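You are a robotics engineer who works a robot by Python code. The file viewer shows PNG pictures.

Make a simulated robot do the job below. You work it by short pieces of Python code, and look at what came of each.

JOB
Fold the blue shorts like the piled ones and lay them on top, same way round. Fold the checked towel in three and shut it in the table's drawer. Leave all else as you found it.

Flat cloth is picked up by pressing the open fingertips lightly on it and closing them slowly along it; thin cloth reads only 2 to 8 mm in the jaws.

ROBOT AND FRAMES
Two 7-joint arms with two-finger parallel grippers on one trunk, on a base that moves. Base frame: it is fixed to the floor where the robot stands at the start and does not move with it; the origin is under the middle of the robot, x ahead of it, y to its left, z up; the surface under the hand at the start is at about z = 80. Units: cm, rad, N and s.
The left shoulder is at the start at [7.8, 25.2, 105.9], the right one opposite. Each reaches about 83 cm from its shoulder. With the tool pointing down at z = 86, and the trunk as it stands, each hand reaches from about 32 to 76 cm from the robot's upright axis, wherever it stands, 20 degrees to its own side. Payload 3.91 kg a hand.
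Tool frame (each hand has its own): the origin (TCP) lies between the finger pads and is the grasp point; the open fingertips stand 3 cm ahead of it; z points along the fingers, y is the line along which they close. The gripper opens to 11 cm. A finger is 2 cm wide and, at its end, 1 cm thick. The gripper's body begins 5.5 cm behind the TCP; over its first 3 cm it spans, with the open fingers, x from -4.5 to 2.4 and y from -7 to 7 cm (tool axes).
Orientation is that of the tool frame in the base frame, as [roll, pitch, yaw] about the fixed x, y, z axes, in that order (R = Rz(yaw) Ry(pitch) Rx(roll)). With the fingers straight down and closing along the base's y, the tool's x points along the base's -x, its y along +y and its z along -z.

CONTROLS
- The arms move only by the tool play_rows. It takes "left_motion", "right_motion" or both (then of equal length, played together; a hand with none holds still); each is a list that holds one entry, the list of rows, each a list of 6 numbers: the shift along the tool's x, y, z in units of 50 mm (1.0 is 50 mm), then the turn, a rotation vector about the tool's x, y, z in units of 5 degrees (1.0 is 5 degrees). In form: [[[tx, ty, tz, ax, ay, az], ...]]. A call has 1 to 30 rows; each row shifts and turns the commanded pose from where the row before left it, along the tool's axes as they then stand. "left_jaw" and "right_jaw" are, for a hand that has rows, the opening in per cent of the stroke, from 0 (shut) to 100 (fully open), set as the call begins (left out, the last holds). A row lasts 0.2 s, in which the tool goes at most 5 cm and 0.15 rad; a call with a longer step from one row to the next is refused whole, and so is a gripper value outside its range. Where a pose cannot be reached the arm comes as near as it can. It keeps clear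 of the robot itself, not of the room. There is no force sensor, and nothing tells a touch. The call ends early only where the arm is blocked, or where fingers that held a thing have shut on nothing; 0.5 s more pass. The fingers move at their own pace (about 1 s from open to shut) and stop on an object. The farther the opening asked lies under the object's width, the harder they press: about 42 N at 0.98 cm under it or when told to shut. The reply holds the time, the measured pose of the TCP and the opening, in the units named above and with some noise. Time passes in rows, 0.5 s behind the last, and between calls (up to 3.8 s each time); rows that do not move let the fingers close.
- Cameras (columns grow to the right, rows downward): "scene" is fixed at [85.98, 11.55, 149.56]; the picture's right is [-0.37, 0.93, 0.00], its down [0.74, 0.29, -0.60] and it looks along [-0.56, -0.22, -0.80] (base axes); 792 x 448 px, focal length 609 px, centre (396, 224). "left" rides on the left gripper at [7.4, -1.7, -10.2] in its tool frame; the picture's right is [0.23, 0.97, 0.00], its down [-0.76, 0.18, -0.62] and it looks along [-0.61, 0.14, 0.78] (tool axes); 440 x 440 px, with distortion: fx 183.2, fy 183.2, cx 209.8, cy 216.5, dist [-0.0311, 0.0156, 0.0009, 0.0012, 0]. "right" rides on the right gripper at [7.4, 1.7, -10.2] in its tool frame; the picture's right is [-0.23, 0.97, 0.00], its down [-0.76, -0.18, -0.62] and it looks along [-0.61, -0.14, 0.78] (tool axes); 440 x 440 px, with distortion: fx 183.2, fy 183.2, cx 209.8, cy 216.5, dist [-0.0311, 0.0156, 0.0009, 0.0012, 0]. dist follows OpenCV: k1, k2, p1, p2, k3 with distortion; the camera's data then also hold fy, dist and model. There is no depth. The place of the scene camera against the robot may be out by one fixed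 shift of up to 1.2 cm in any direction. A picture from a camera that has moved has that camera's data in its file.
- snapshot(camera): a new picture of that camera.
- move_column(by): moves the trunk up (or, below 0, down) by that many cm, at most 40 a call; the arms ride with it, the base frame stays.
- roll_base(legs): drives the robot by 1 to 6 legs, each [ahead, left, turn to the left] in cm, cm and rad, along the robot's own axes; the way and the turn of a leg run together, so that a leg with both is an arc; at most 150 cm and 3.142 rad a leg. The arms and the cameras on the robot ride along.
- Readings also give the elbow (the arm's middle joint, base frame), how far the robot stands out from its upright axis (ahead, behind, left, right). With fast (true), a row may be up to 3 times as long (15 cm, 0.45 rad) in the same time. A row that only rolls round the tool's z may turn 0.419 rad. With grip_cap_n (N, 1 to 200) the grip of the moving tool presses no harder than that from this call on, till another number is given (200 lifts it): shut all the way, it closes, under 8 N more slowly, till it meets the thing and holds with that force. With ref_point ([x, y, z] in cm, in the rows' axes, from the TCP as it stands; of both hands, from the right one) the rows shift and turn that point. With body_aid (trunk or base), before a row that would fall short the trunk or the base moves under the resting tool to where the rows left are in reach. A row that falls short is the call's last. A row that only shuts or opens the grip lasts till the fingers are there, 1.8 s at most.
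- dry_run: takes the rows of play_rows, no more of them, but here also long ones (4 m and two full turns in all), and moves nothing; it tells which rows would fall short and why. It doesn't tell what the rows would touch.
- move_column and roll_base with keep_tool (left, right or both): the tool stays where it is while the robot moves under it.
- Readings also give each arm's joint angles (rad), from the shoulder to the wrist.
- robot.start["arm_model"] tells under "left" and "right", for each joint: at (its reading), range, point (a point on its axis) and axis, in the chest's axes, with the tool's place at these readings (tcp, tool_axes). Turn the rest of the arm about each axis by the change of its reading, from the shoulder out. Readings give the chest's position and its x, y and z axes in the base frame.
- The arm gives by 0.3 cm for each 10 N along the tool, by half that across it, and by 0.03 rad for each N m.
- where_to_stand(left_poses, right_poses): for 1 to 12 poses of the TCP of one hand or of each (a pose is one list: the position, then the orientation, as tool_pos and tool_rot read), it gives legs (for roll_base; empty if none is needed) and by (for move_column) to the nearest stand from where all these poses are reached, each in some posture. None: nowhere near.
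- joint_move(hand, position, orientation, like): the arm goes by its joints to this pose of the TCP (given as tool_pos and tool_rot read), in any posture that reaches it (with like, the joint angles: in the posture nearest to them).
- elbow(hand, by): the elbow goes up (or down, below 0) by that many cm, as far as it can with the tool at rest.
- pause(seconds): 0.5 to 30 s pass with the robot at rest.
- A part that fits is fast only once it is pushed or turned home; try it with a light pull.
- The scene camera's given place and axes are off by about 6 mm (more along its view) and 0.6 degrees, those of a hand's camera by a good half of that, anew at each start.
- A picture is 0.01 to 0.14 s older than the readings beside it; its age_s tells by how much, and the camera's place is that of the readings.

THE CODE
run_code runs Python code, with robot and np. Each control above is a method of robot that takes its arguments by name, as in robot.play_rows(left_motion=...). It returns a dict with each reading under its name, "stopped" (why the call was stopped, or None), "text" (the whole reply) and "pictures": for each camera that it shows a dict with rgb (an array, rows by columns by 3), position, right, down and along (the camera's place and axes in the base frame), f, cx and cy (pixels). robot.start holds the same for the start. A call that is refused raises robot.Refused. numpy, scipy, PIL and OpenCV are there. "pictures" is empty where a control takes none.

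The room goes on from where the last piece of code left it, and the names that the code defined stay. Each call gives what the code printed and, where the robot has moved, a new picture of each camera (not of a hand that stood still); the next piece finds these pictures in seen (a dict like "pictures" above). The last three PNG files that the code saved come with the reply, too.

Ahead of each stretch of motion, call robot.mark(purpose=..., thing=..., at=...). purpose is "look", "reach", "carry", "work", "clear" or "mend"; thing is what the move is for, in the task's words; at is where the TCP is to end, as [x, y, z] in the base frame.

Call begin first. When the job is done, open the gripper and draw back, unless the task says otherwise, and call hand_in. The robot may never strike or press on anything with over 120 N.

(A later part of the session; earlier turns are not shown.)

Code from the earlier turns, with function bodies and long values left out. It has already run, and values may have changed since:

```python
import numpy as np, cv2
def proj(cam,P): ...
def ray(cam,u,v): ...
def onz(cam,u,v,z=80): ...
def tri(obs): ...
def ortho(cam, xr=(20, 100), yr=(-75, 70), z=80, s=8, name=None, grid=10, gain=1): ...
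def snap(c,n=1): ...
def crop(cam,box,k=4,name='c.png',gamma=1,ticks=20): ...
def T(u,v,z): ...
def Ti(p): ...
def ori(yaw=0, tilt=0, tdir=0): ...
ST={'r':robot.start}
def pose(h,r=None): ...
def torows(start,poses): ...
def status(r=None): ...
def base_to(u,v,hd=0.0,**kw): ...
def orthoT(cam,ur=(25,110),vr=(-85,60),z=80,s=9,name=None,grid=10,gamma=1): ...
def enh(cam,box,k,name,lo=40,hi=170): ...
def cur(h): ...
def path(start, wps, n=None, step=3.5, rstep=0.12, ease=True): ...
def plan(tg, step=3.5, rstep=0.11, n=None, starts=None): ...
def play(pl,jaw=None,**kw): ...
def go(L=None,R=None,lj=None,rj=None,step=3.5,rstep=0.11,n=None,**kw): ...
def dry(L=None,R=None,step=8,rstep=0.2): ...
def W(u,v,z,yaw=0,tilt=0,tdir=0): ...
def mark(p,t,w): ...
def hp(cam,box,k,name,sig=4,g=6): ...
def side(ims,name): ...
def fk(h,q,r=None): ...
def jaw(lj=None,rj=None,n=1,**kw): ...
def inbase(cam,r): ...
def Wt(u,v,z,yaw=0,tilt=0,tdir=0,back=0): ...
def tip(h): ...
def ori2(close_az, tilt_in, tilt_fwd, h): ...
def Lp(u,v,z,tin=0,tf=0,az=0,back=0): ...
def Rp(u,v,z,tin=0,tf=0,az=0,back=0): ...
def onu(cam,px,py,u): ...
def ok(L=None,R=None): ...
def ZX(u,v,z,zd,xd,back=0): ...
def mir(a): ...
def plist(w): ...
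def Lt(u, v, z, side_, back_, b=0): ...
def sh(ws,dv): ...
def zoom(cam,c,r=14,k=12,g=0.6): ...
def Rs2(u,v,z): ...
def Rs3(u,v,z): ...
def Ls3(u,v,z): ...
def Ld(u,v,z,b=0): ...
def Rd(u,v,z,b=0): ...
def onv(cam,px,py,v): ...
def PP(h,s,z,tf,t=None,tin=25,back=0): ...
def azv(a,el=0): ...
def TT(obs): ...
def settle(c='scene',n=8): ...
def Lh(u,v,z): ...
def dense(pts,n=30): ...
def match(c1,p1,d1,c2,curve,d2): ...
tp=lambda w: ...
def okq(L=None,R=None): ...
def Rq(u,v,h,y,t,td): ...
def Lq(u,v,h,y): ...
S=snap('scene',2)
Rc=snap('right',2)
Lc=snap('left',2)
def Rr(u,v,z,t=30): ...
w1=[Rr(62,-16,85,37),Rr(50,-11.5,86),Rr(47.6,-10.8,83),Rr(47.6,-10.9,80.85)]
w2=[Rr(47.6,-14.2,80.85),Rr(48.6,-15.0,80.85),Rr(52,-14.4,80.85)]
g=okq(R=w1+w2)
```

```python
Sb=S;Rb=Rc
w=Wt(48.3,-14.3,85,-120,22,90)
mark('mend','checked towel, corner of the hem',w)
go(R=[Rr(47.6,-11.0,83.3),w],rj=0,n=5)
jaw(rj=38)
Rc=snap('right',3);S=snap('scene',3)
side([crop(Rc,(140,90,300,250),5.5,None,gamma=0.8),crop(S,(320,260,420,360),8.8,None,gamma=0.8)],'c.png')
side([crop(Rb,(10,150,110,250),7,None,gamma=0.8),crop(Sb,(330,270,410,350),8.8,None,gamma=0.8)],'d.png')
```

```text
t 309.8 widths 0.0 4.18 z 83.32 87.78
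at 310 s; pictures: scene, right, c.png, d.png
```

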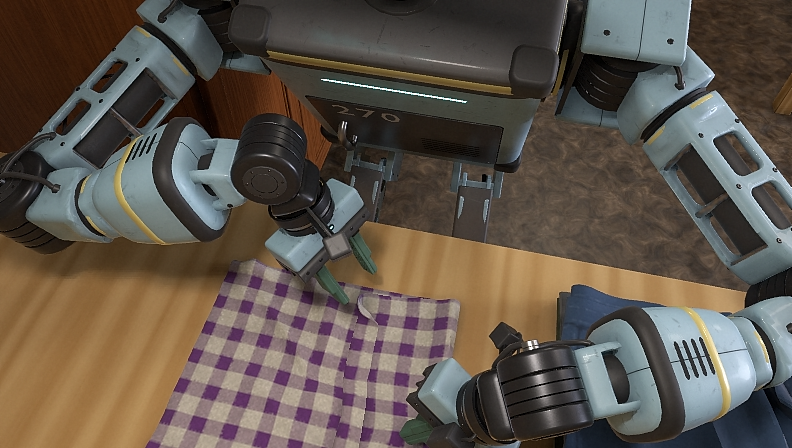

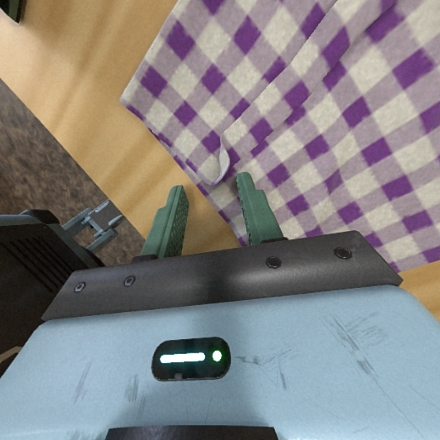

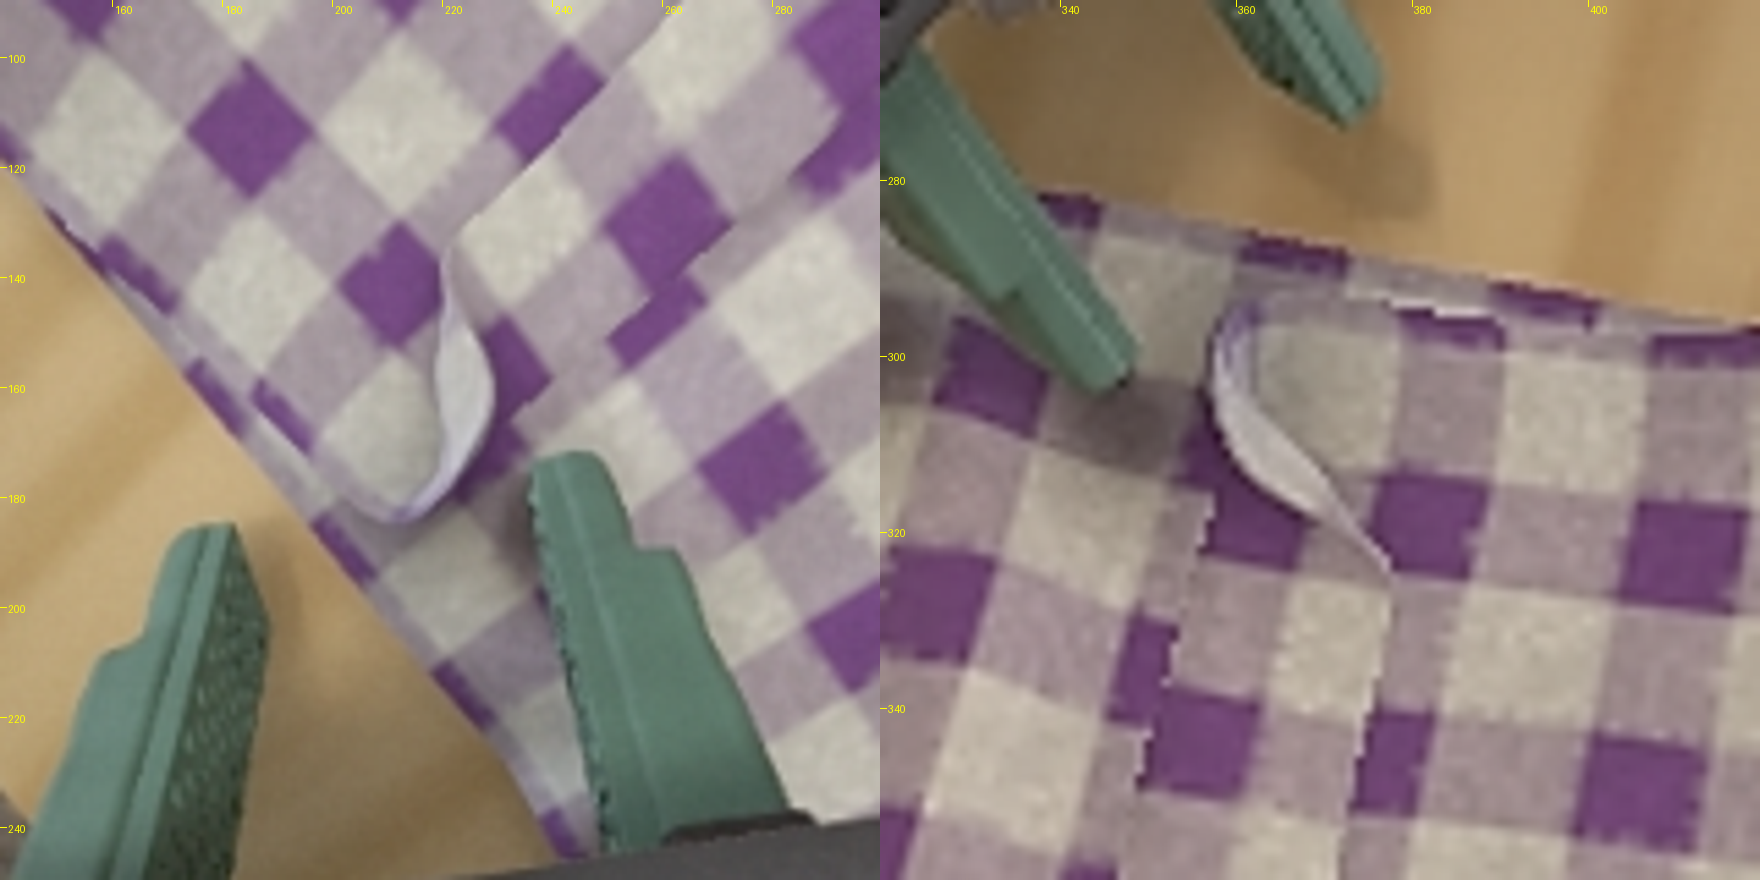

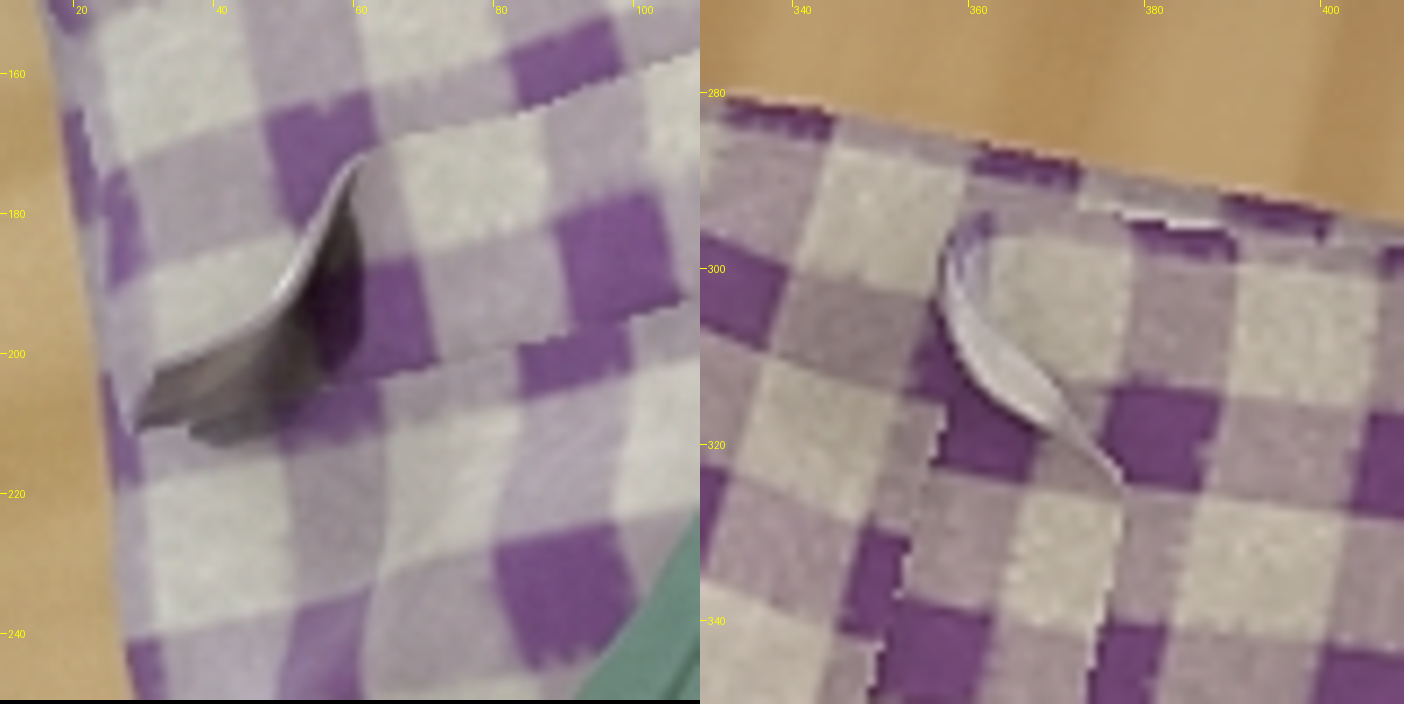

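```python
z0=np.zeros(2)
curve=[(221,135),(220,150),(218.5,160),(219.5,174),(216,181),(210,184),(203,181)]
for p in [(61,171),(55,183),(50,192),(42,198),(31,203),(28,211)]:
    print(p,match(Rb,p,z0,Rc,curve,z0))
print(tip('right'))
```

```text
(61, 171) (0.05, array([ 51.1, -11.2,  80.8]), array([221., 135.]))
(55, 183) (0.01, array([ 50.3, -12.1,  80.8]), array([220., 148.]))
(50, 192) (0.01, array([ 49.5, -12.7,  80.7]), array([219., 159.]))
(42, 198) (0.01, array([ 49.2, -13.3,  81.2]), array([219., 166.]))
(31, 203) (0.0, array([ 49.1, -13.8,  82.1]), array([219., 173.]))
(28, 211) (0.04, array([ 47.6, -14.2,  81.3]), array([212., 183.]))
[ 48.27986011 -14.41605832  84.99722128]
at 310 s; pictures: none, as the robot has not moved
```

```python
w=Wt(49.0,-13.7,81.0,-133,15,47)
go(R=[Wt(49.0,-13.7,81.0,-133,15,47,back=2.2),w],rj=30,n=5)
Ra=snap('right',2)
jaw(rj=0)
Rc=snap('right',2)
side([crop(c,(140,100,300,250),5.5,None,gamma=0.8) for c in (Ra,Rc)],'c.png');print(tip('right'))
```

```text
t 312.0 widths 0.0 0.18 z 83.32 83.84
[ 48.93366798 -13.84421726  80.94162146]
at 312 s; pictures: scene, right, c.png
```

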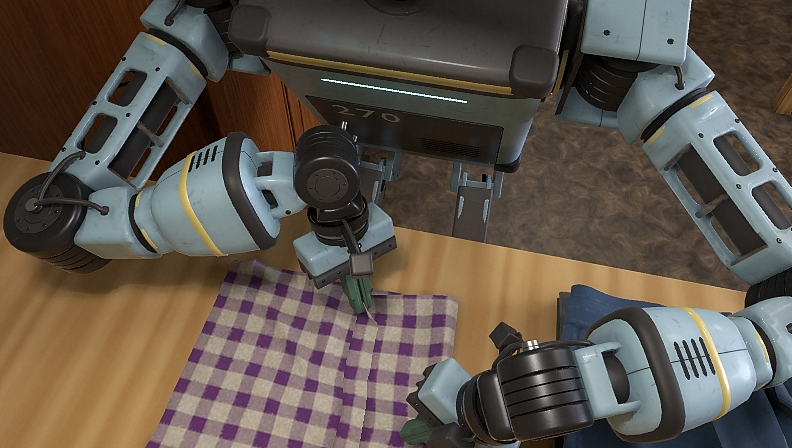

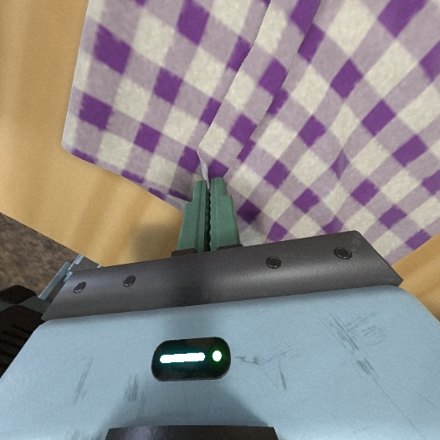

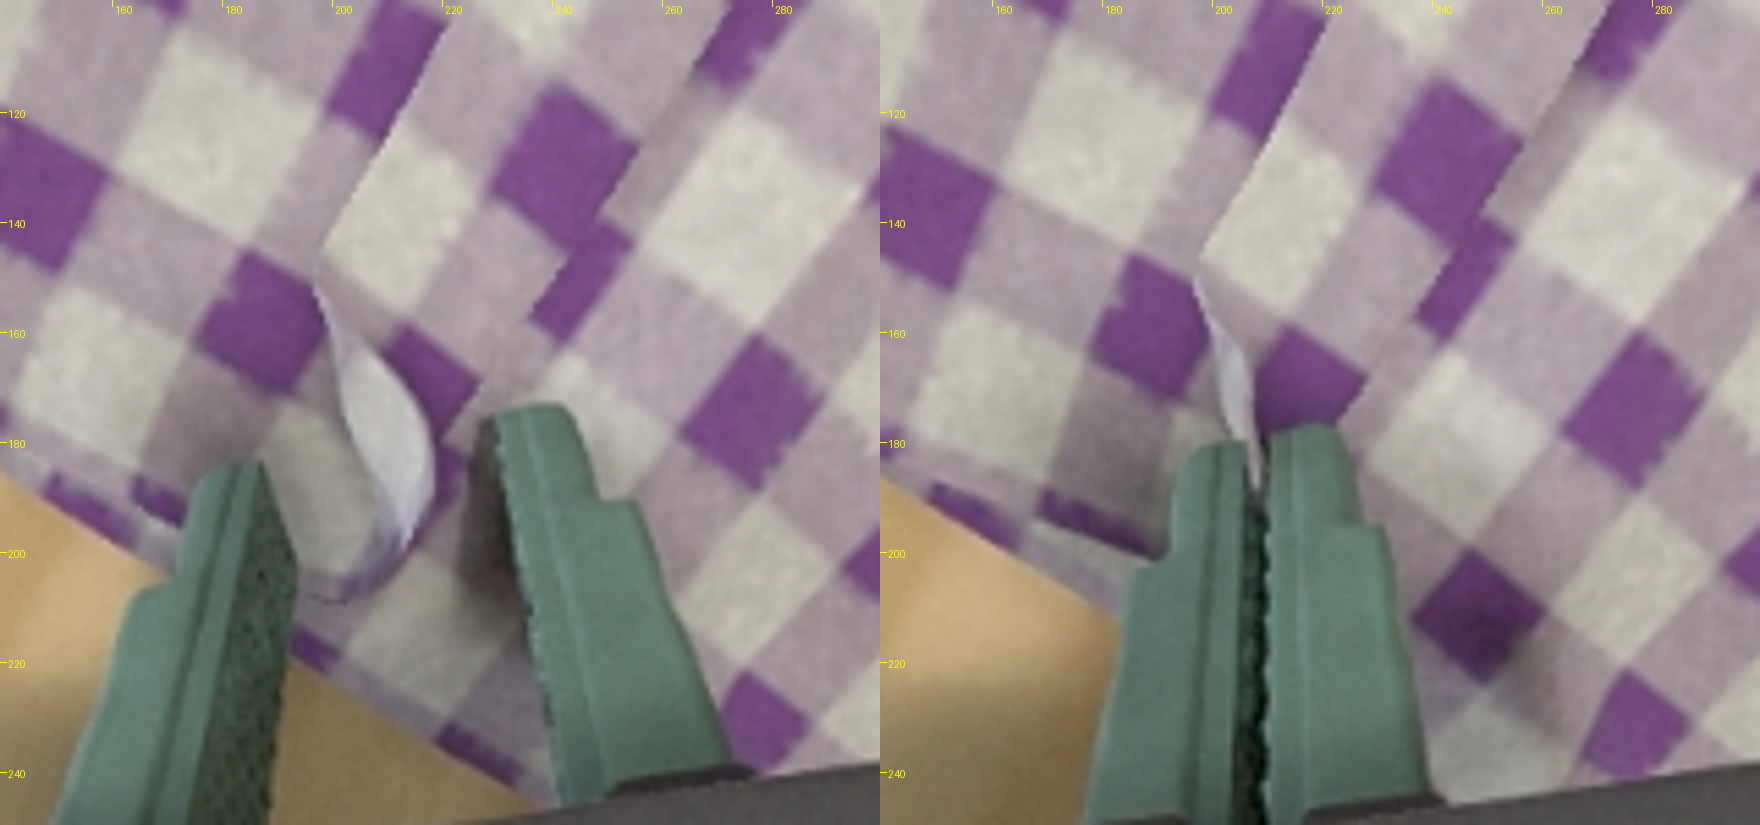

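```python
ws=[Wt(47.8,-14.6,82.8,-165,14,50),Wt(46.6,-16.2,82.2,-200,14,55)]
g=okq(R=ws);print(g)
if g is True:
    go(R=ws,rstep=0.12);status()
    Rc=snap('right',2);S=snap('scene',2);Lc=snap('left',2)
    side([crop(c,(0,0,440,300),2,None,ticks=40,gamma=0.8) for c in (Lc,Rc)],'c.png')
    crop(S,(260,240,500,448),4.5,'d.png',gamma=0.8)
```

```text
True
left T [64.05 -2.5  83.32] z [ 0.   -0.53 -0.85] y [ 0.34  0.8  -0.5 ] w 0.0 elb [48. 34. 97.] q [ 1.75  0.8  -1.29  1.95 -1.56  1.17 -2.43]
right T [ 46.2  -16.9   85.13] z [ 0.14  0.19 -0.97] y [-0.32 -0.92 -0.23] w 0.18 elb [ 54. -49.  96.] q [ 1.79  0.39 -1.39  2.47 -1.95  1.73  2.33]
t 314.5 base [ 16.4 -13.3] 0.002 chest [ 22.1 -13.4 107. ] out [53.0, 31.0, 54.0, 42.0] trunk [-32.2, 19.2] stopped None
at 315 s; pictures: scene, right, c.png, d.png
```

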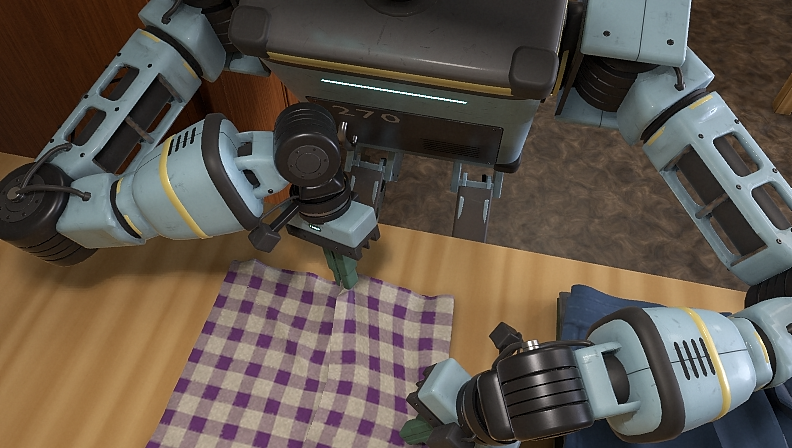

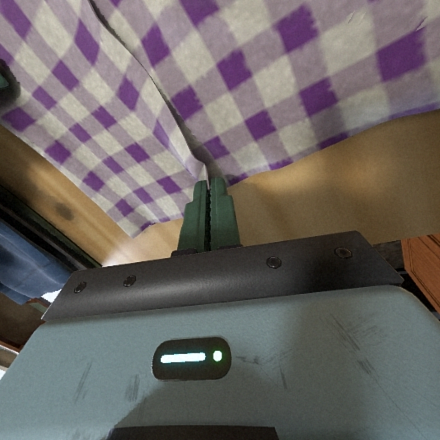

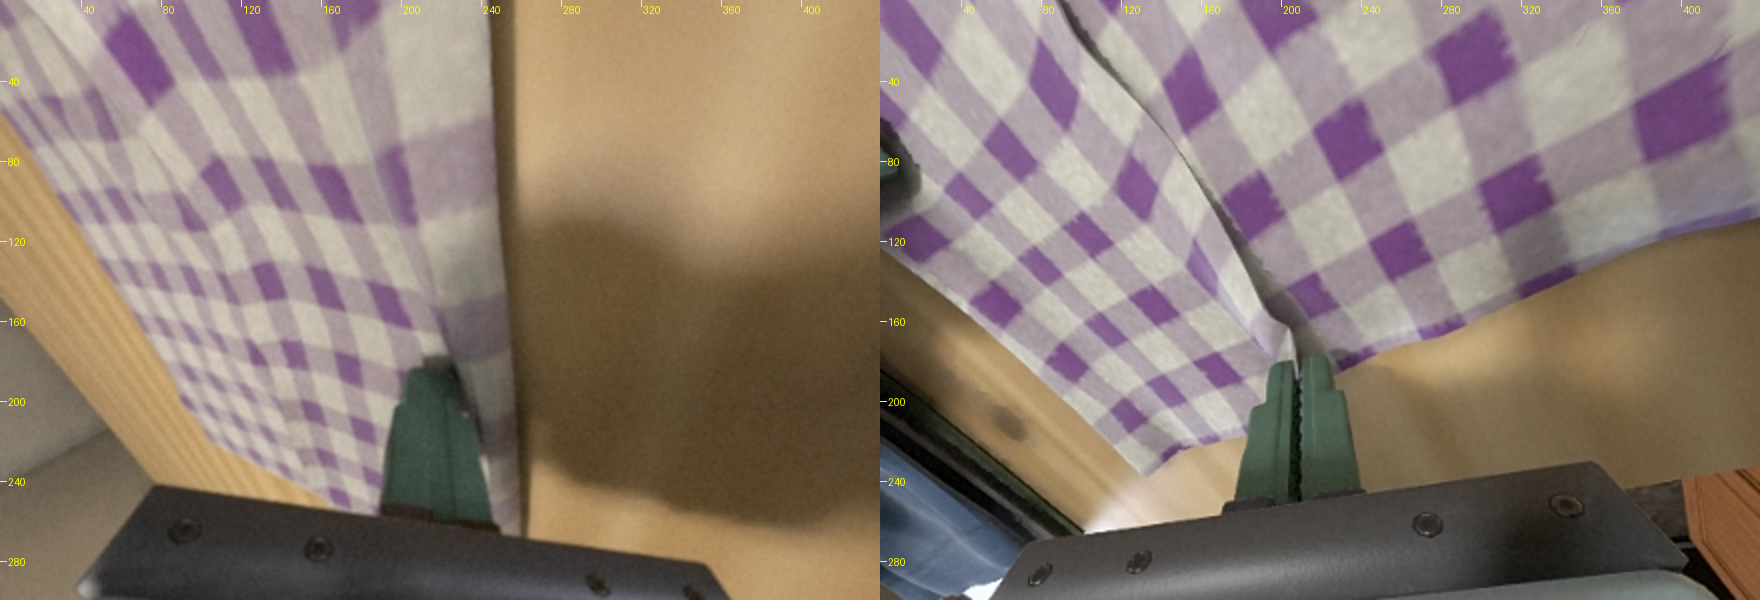

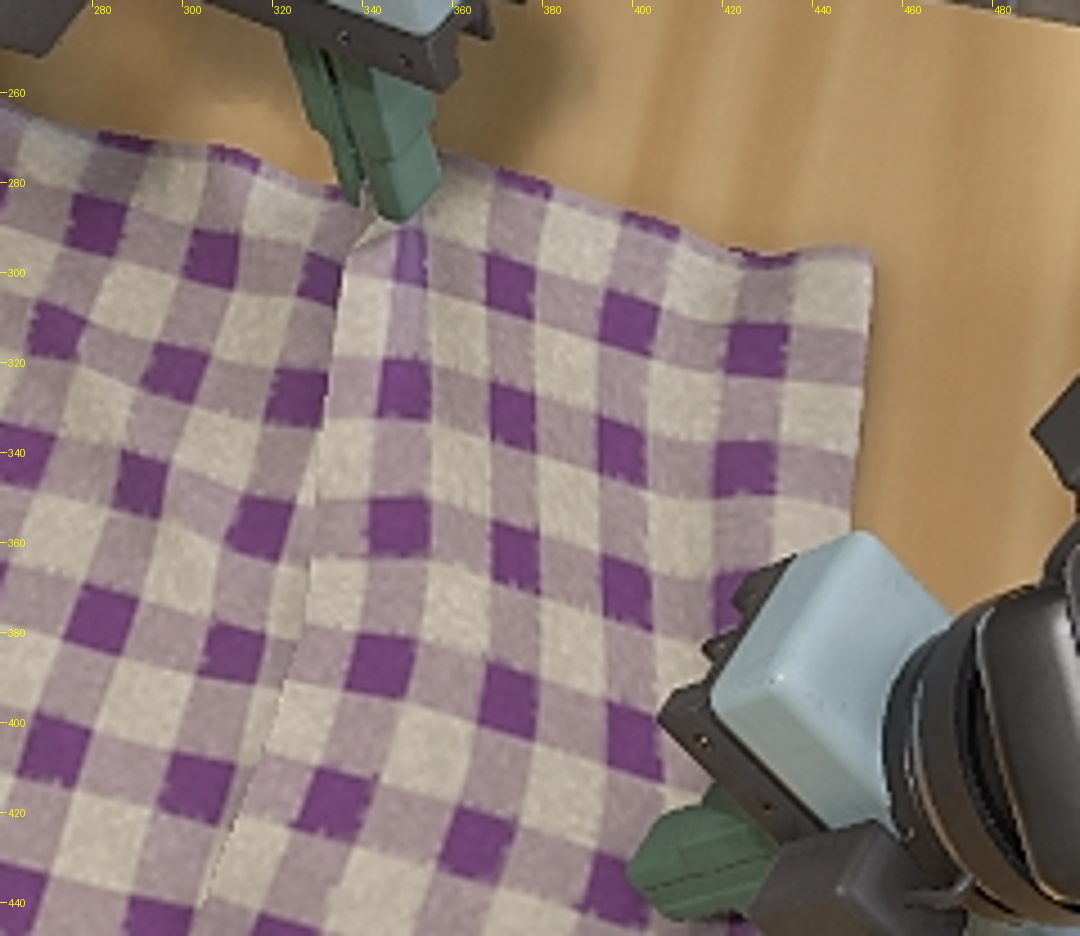

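```python
go(R=[Wt(47.0,-16.5,81.2,-205,14,55)],n=2)
w=Wt(46.0,-18.5,85.5,-200,8,90)
mark('clear','checked towel, corner of the hem',w)
go(R=[Wt(46.3,-17.5,82.5,-205,14,55),w],L=[Wt(64,-3.6,82.5,-20,32,-90),Wt(65,-4.5,86.5,-20,30,-75)],rj=22,step=2.5)
Rc=snap('right',2);S=snap('scene',2);Lc=snap('left',2)
side([crop(c,(0,0,440,300),2,None,ticks=40,gamma=0.8) for c in (Lc,Rc)],'c.png')
side([orthoT(c,(40,85),(-40,8),80.3,13,None,gamma=0.8) for c in (S,Lc,Rc)],'o.png')
for y,t in [(-15,30),(-20,30),(-25,30),(-30,30),(-25,24),(-20,38)]:
    print(y,t,okq(L=[Wt(72,-20,88,y,t,y),Wt(76.3,-32,81.5,y,t,y),Wt(76.6,-32.6,80,y,t,y)]))
```

```text
-15 30 11 left hand would fall short: row 10, 11 (row 10: the arm would meet the robot's body; short by 0.6 cm and 0.0 rad; no clear posture reaches the last pose from here; it 
-20 30 True
-25 30 True
-30 30 True
-25 24 11 left hand would fall short: row 10, 11 (row 10: the arm would meet the robot's body; short by 0.9 cm and 0.0 rad; no clear posture reaches the last pose from here; it 
-20 38 True
at 317 s; pictures: scene, right, left, c.png, o.png
```

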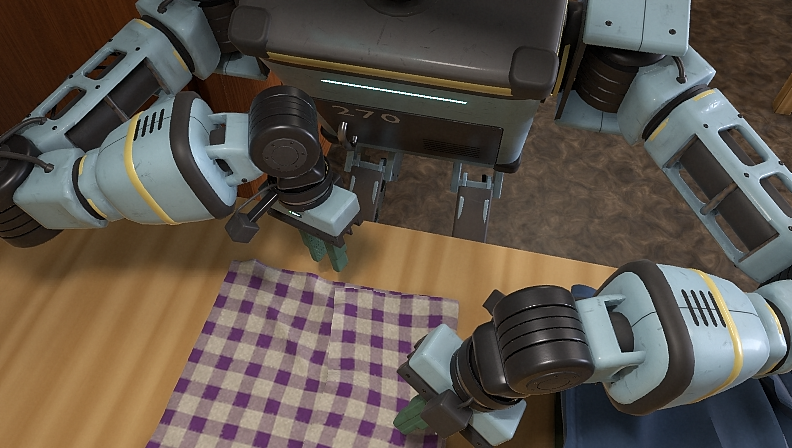

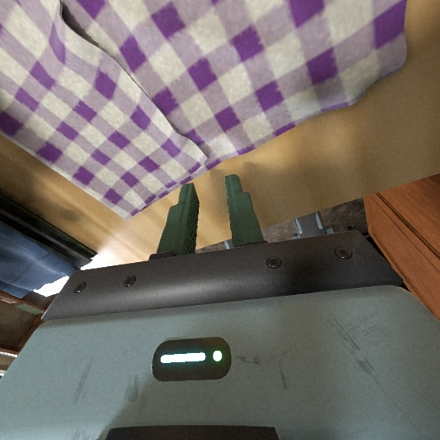

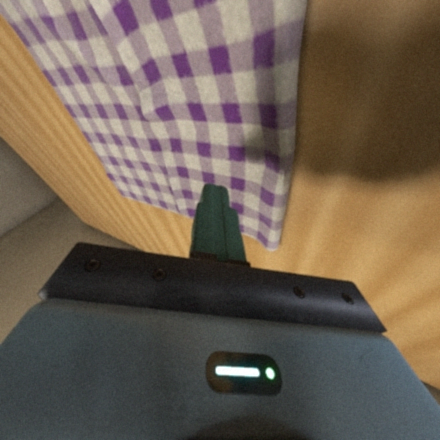

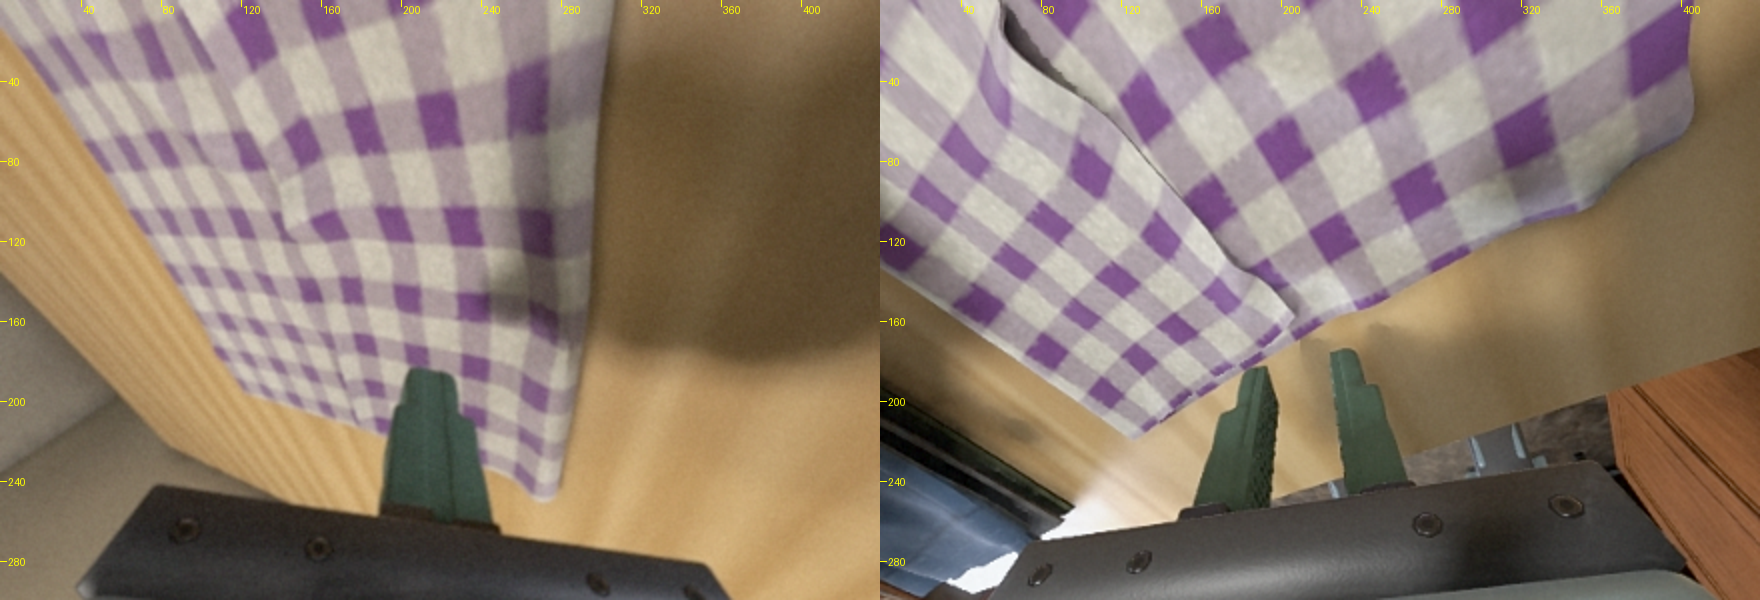

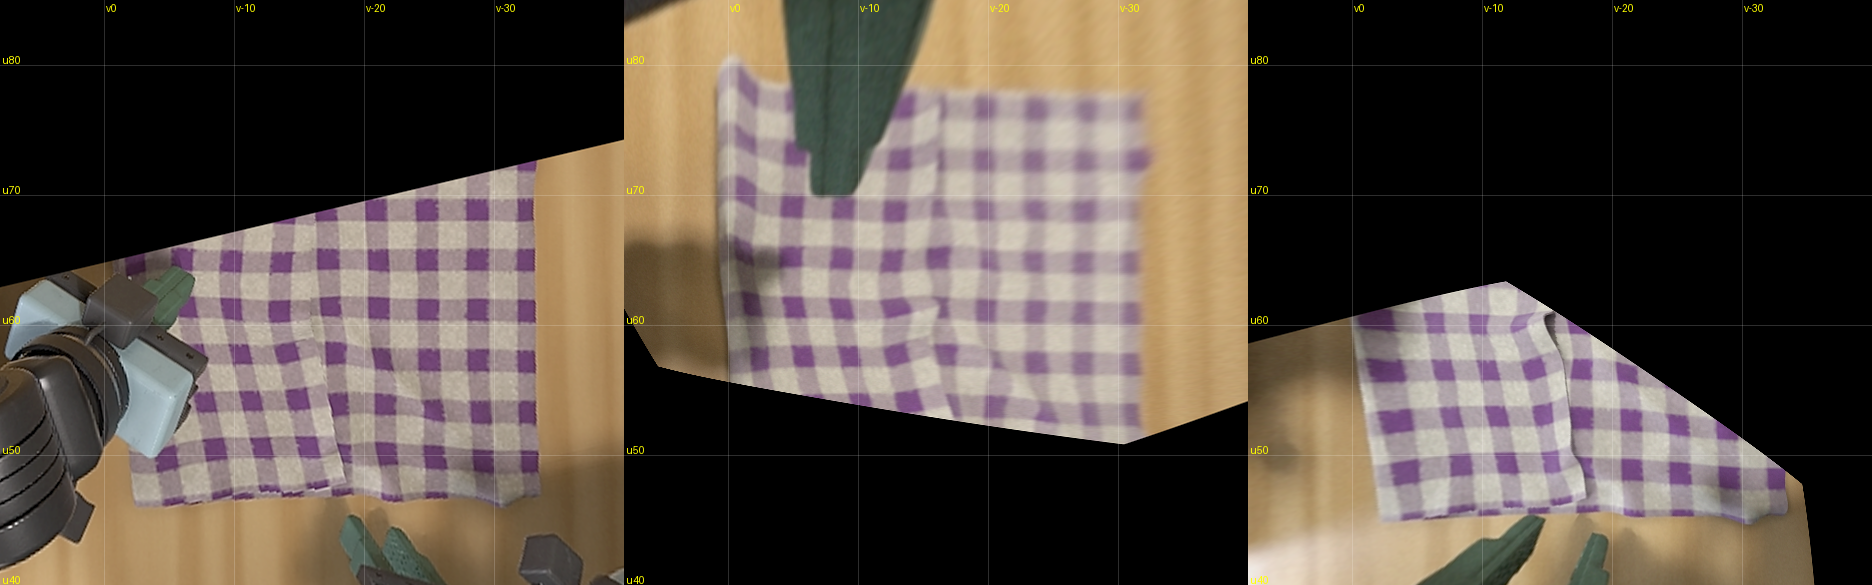

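```python
Ls=[Wt(71,-18,88,-22,30,-40),Wt(76.6,-31.3,80.6,-22,31,-22,back=5.5)]
Rs=[Wt(47,-27,86,-190,6,150),Wt(47.3,-32.6,80.3,-180,12,180,back=4.5)]
g=okq(L=Ls,R=Rs);print(g)
if g is True:
    mark('reach','checked towel right corners',Rs[-1])
    go(L=Ls,R=Rs,lj=33,rj=33);status()
    S=snap('scene',2);Rc=snap('right',3);Lc=snap('left',3)
    side([crop(c,(0,0,440,300),2,None,ticks=40,gamma=0.7) for c in (Lc,Rc)],'c.png')
    side([orthoT(Lc,(66,84),(-40,-14),80.3,34,None,gamma=0.7,grid=2),orthoT(Rc,(40,58),(-40,-14),80.0,34,None,gamma=0.7,grid=2)],'o.png')
```

```text
True
left T [ 72.54 -29.68  87.86] z [ 0.48 -0.19 -0.86] y [0.38 0.93 0.  ] w 3.6 elb [ 56.   4. 103.] q [ 2.05 -0.15 -1.52  1.29 -2.14  1.34 -2.05]
right T [ 48.93 -32.71  87.56] z [-0.21 -0.   -0.98] y [ 0. -1. -0.] w 3.67 elb [ 47. -62. 100.] q [ 1.84  0.87 -1.24  2.37 -1.42  1.8   1.5 ]
t 319.5 base [ 16.4 -13.3] 0.002 chest [ 22.1 -13.3 107. ] out [59.0, 31.0, 32.0, 56.0] trunk [-32.2, 19.2] stopped None
at 319 s; pictures: scene, right, left, c.png, o.png
```

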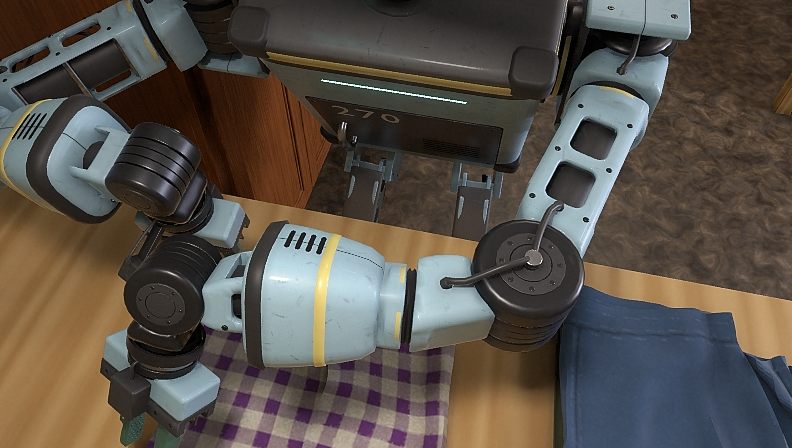

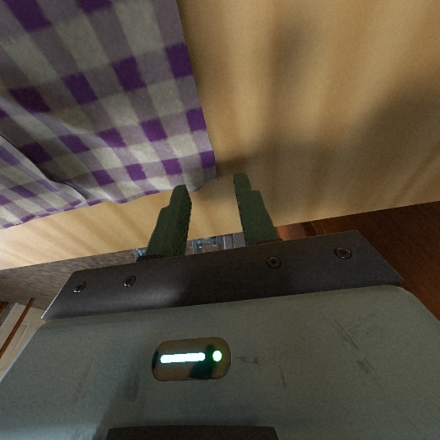

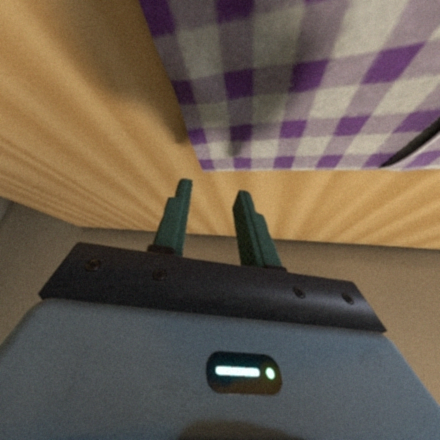

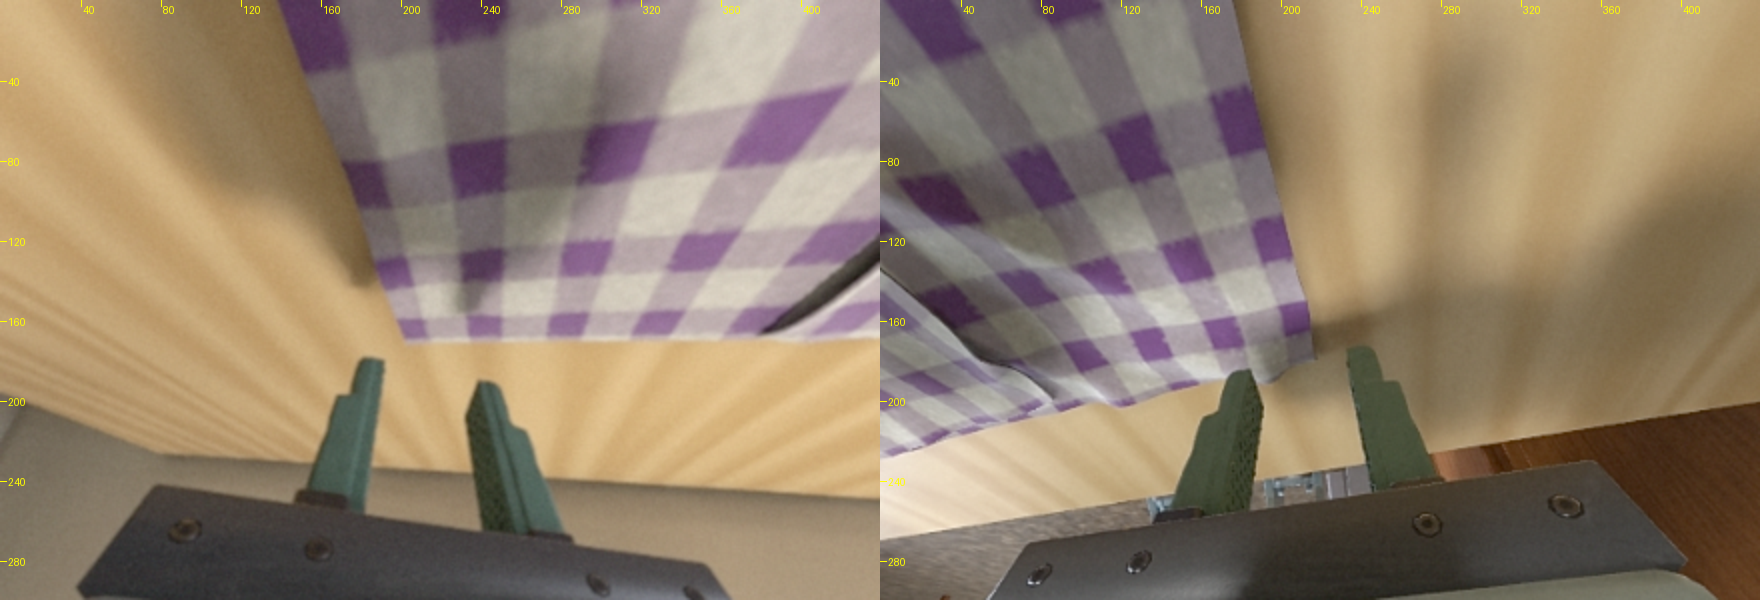

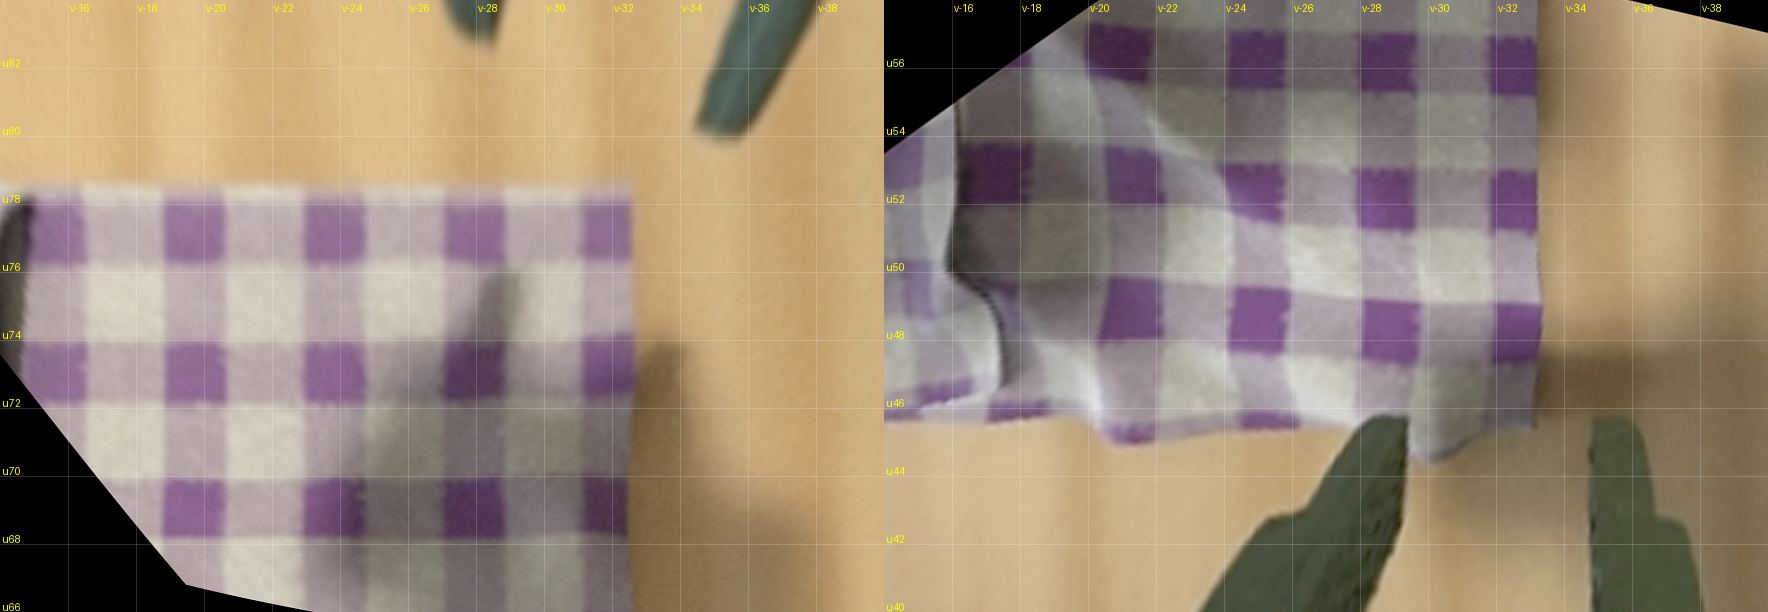

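```python
def L2(u,v,z,b=0): return Wt(u,v,z,-23,31,-23,back=b)
def R2(u,v,z,b=0): return Wt(u,v,z,-180,12,180,back=b)
go(L=[L2(76.9,-31.9,80.55,1.6),L2(76.9,-31.9,80.55)],R=[R2(46.7,-32.8,79.8,1.6),R2(46.7,-32.8,79.8)],lj=28,rj=28,n=5)
print(tip('left'),tip('right'),[l for l in ST['r']['text'].split('\n') if 'reach' in l])
Rc=snap('right',2);Lc=snap('left',2)
side([crop(c,(140,100,300,250),5.5,None,gamma=0.6) for c in (Lc,Rc)],'c.png')
```

```text
right off by [ 0.14 -0.11  0.25] 0.007
[ 76.88942343 -32.02571772  80.68152933] [ 46.86005768 -32.89501605  80.04222677] []
at 321 s; pictures: scene, right, left, c.png
```

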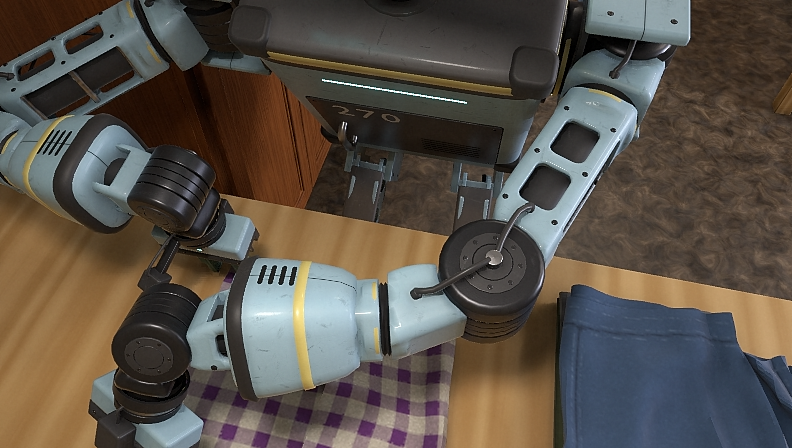

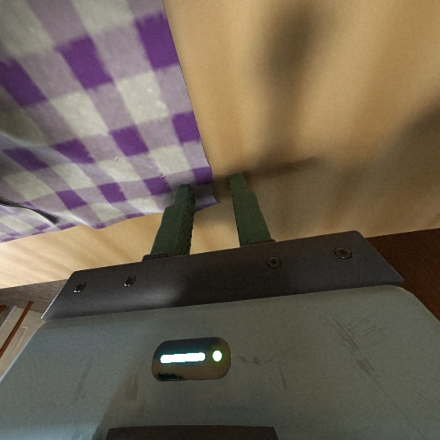

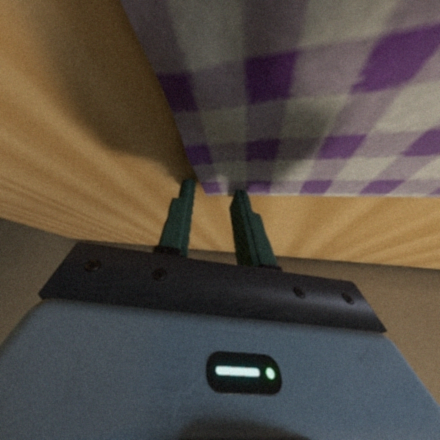

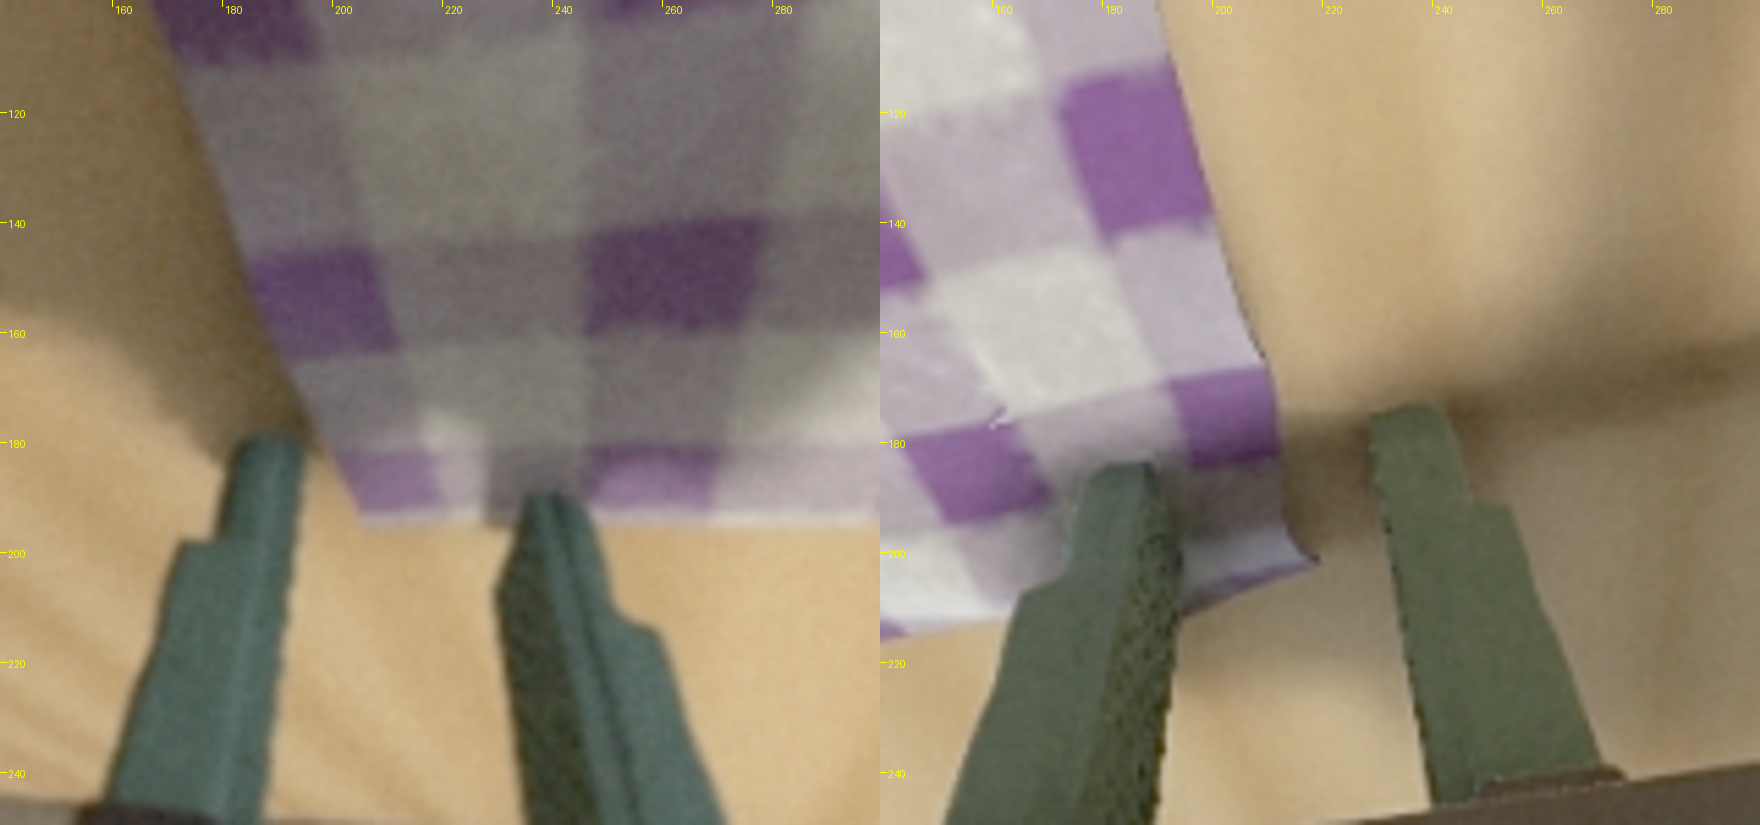

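```python
go(L=[L2(77.0,-31.55,80.42)],R=[R2(46.7,-32.8,79.8)],lj=13,rj=13,n=1)
go(L=[L2(77.1,-31.3,80.45)],R=[R2(46.7,-32.8,79.82)],lj=0,rj=0,n=2)
print(tip('left'),tip('right'),ST['r']['left_width'],ST['r']['right_width'])
Rc=snap('right',2);Lc=snap('left',2)
side([crop(c,(140,100,300,250),5.5,None,gamma=0.6) for c in (Lc,Rc)],'c.png')
```

```text
left off by [-0.02 -0.13  0.25] 0.009
right off by [ 0.06 -0.04  0.25] 0.014
left off by [-0.11 -0.26  0.25] 0.004
right off by [ 0.11 -0.12  0.3 ] 0.01
[ 76.98919141 -31.56606631  80.69842091] [ 46.83624112 -32.93619773  80.11044372] 0.13 0.14
at 323 s; pictures: scene, right, left, c.png
```

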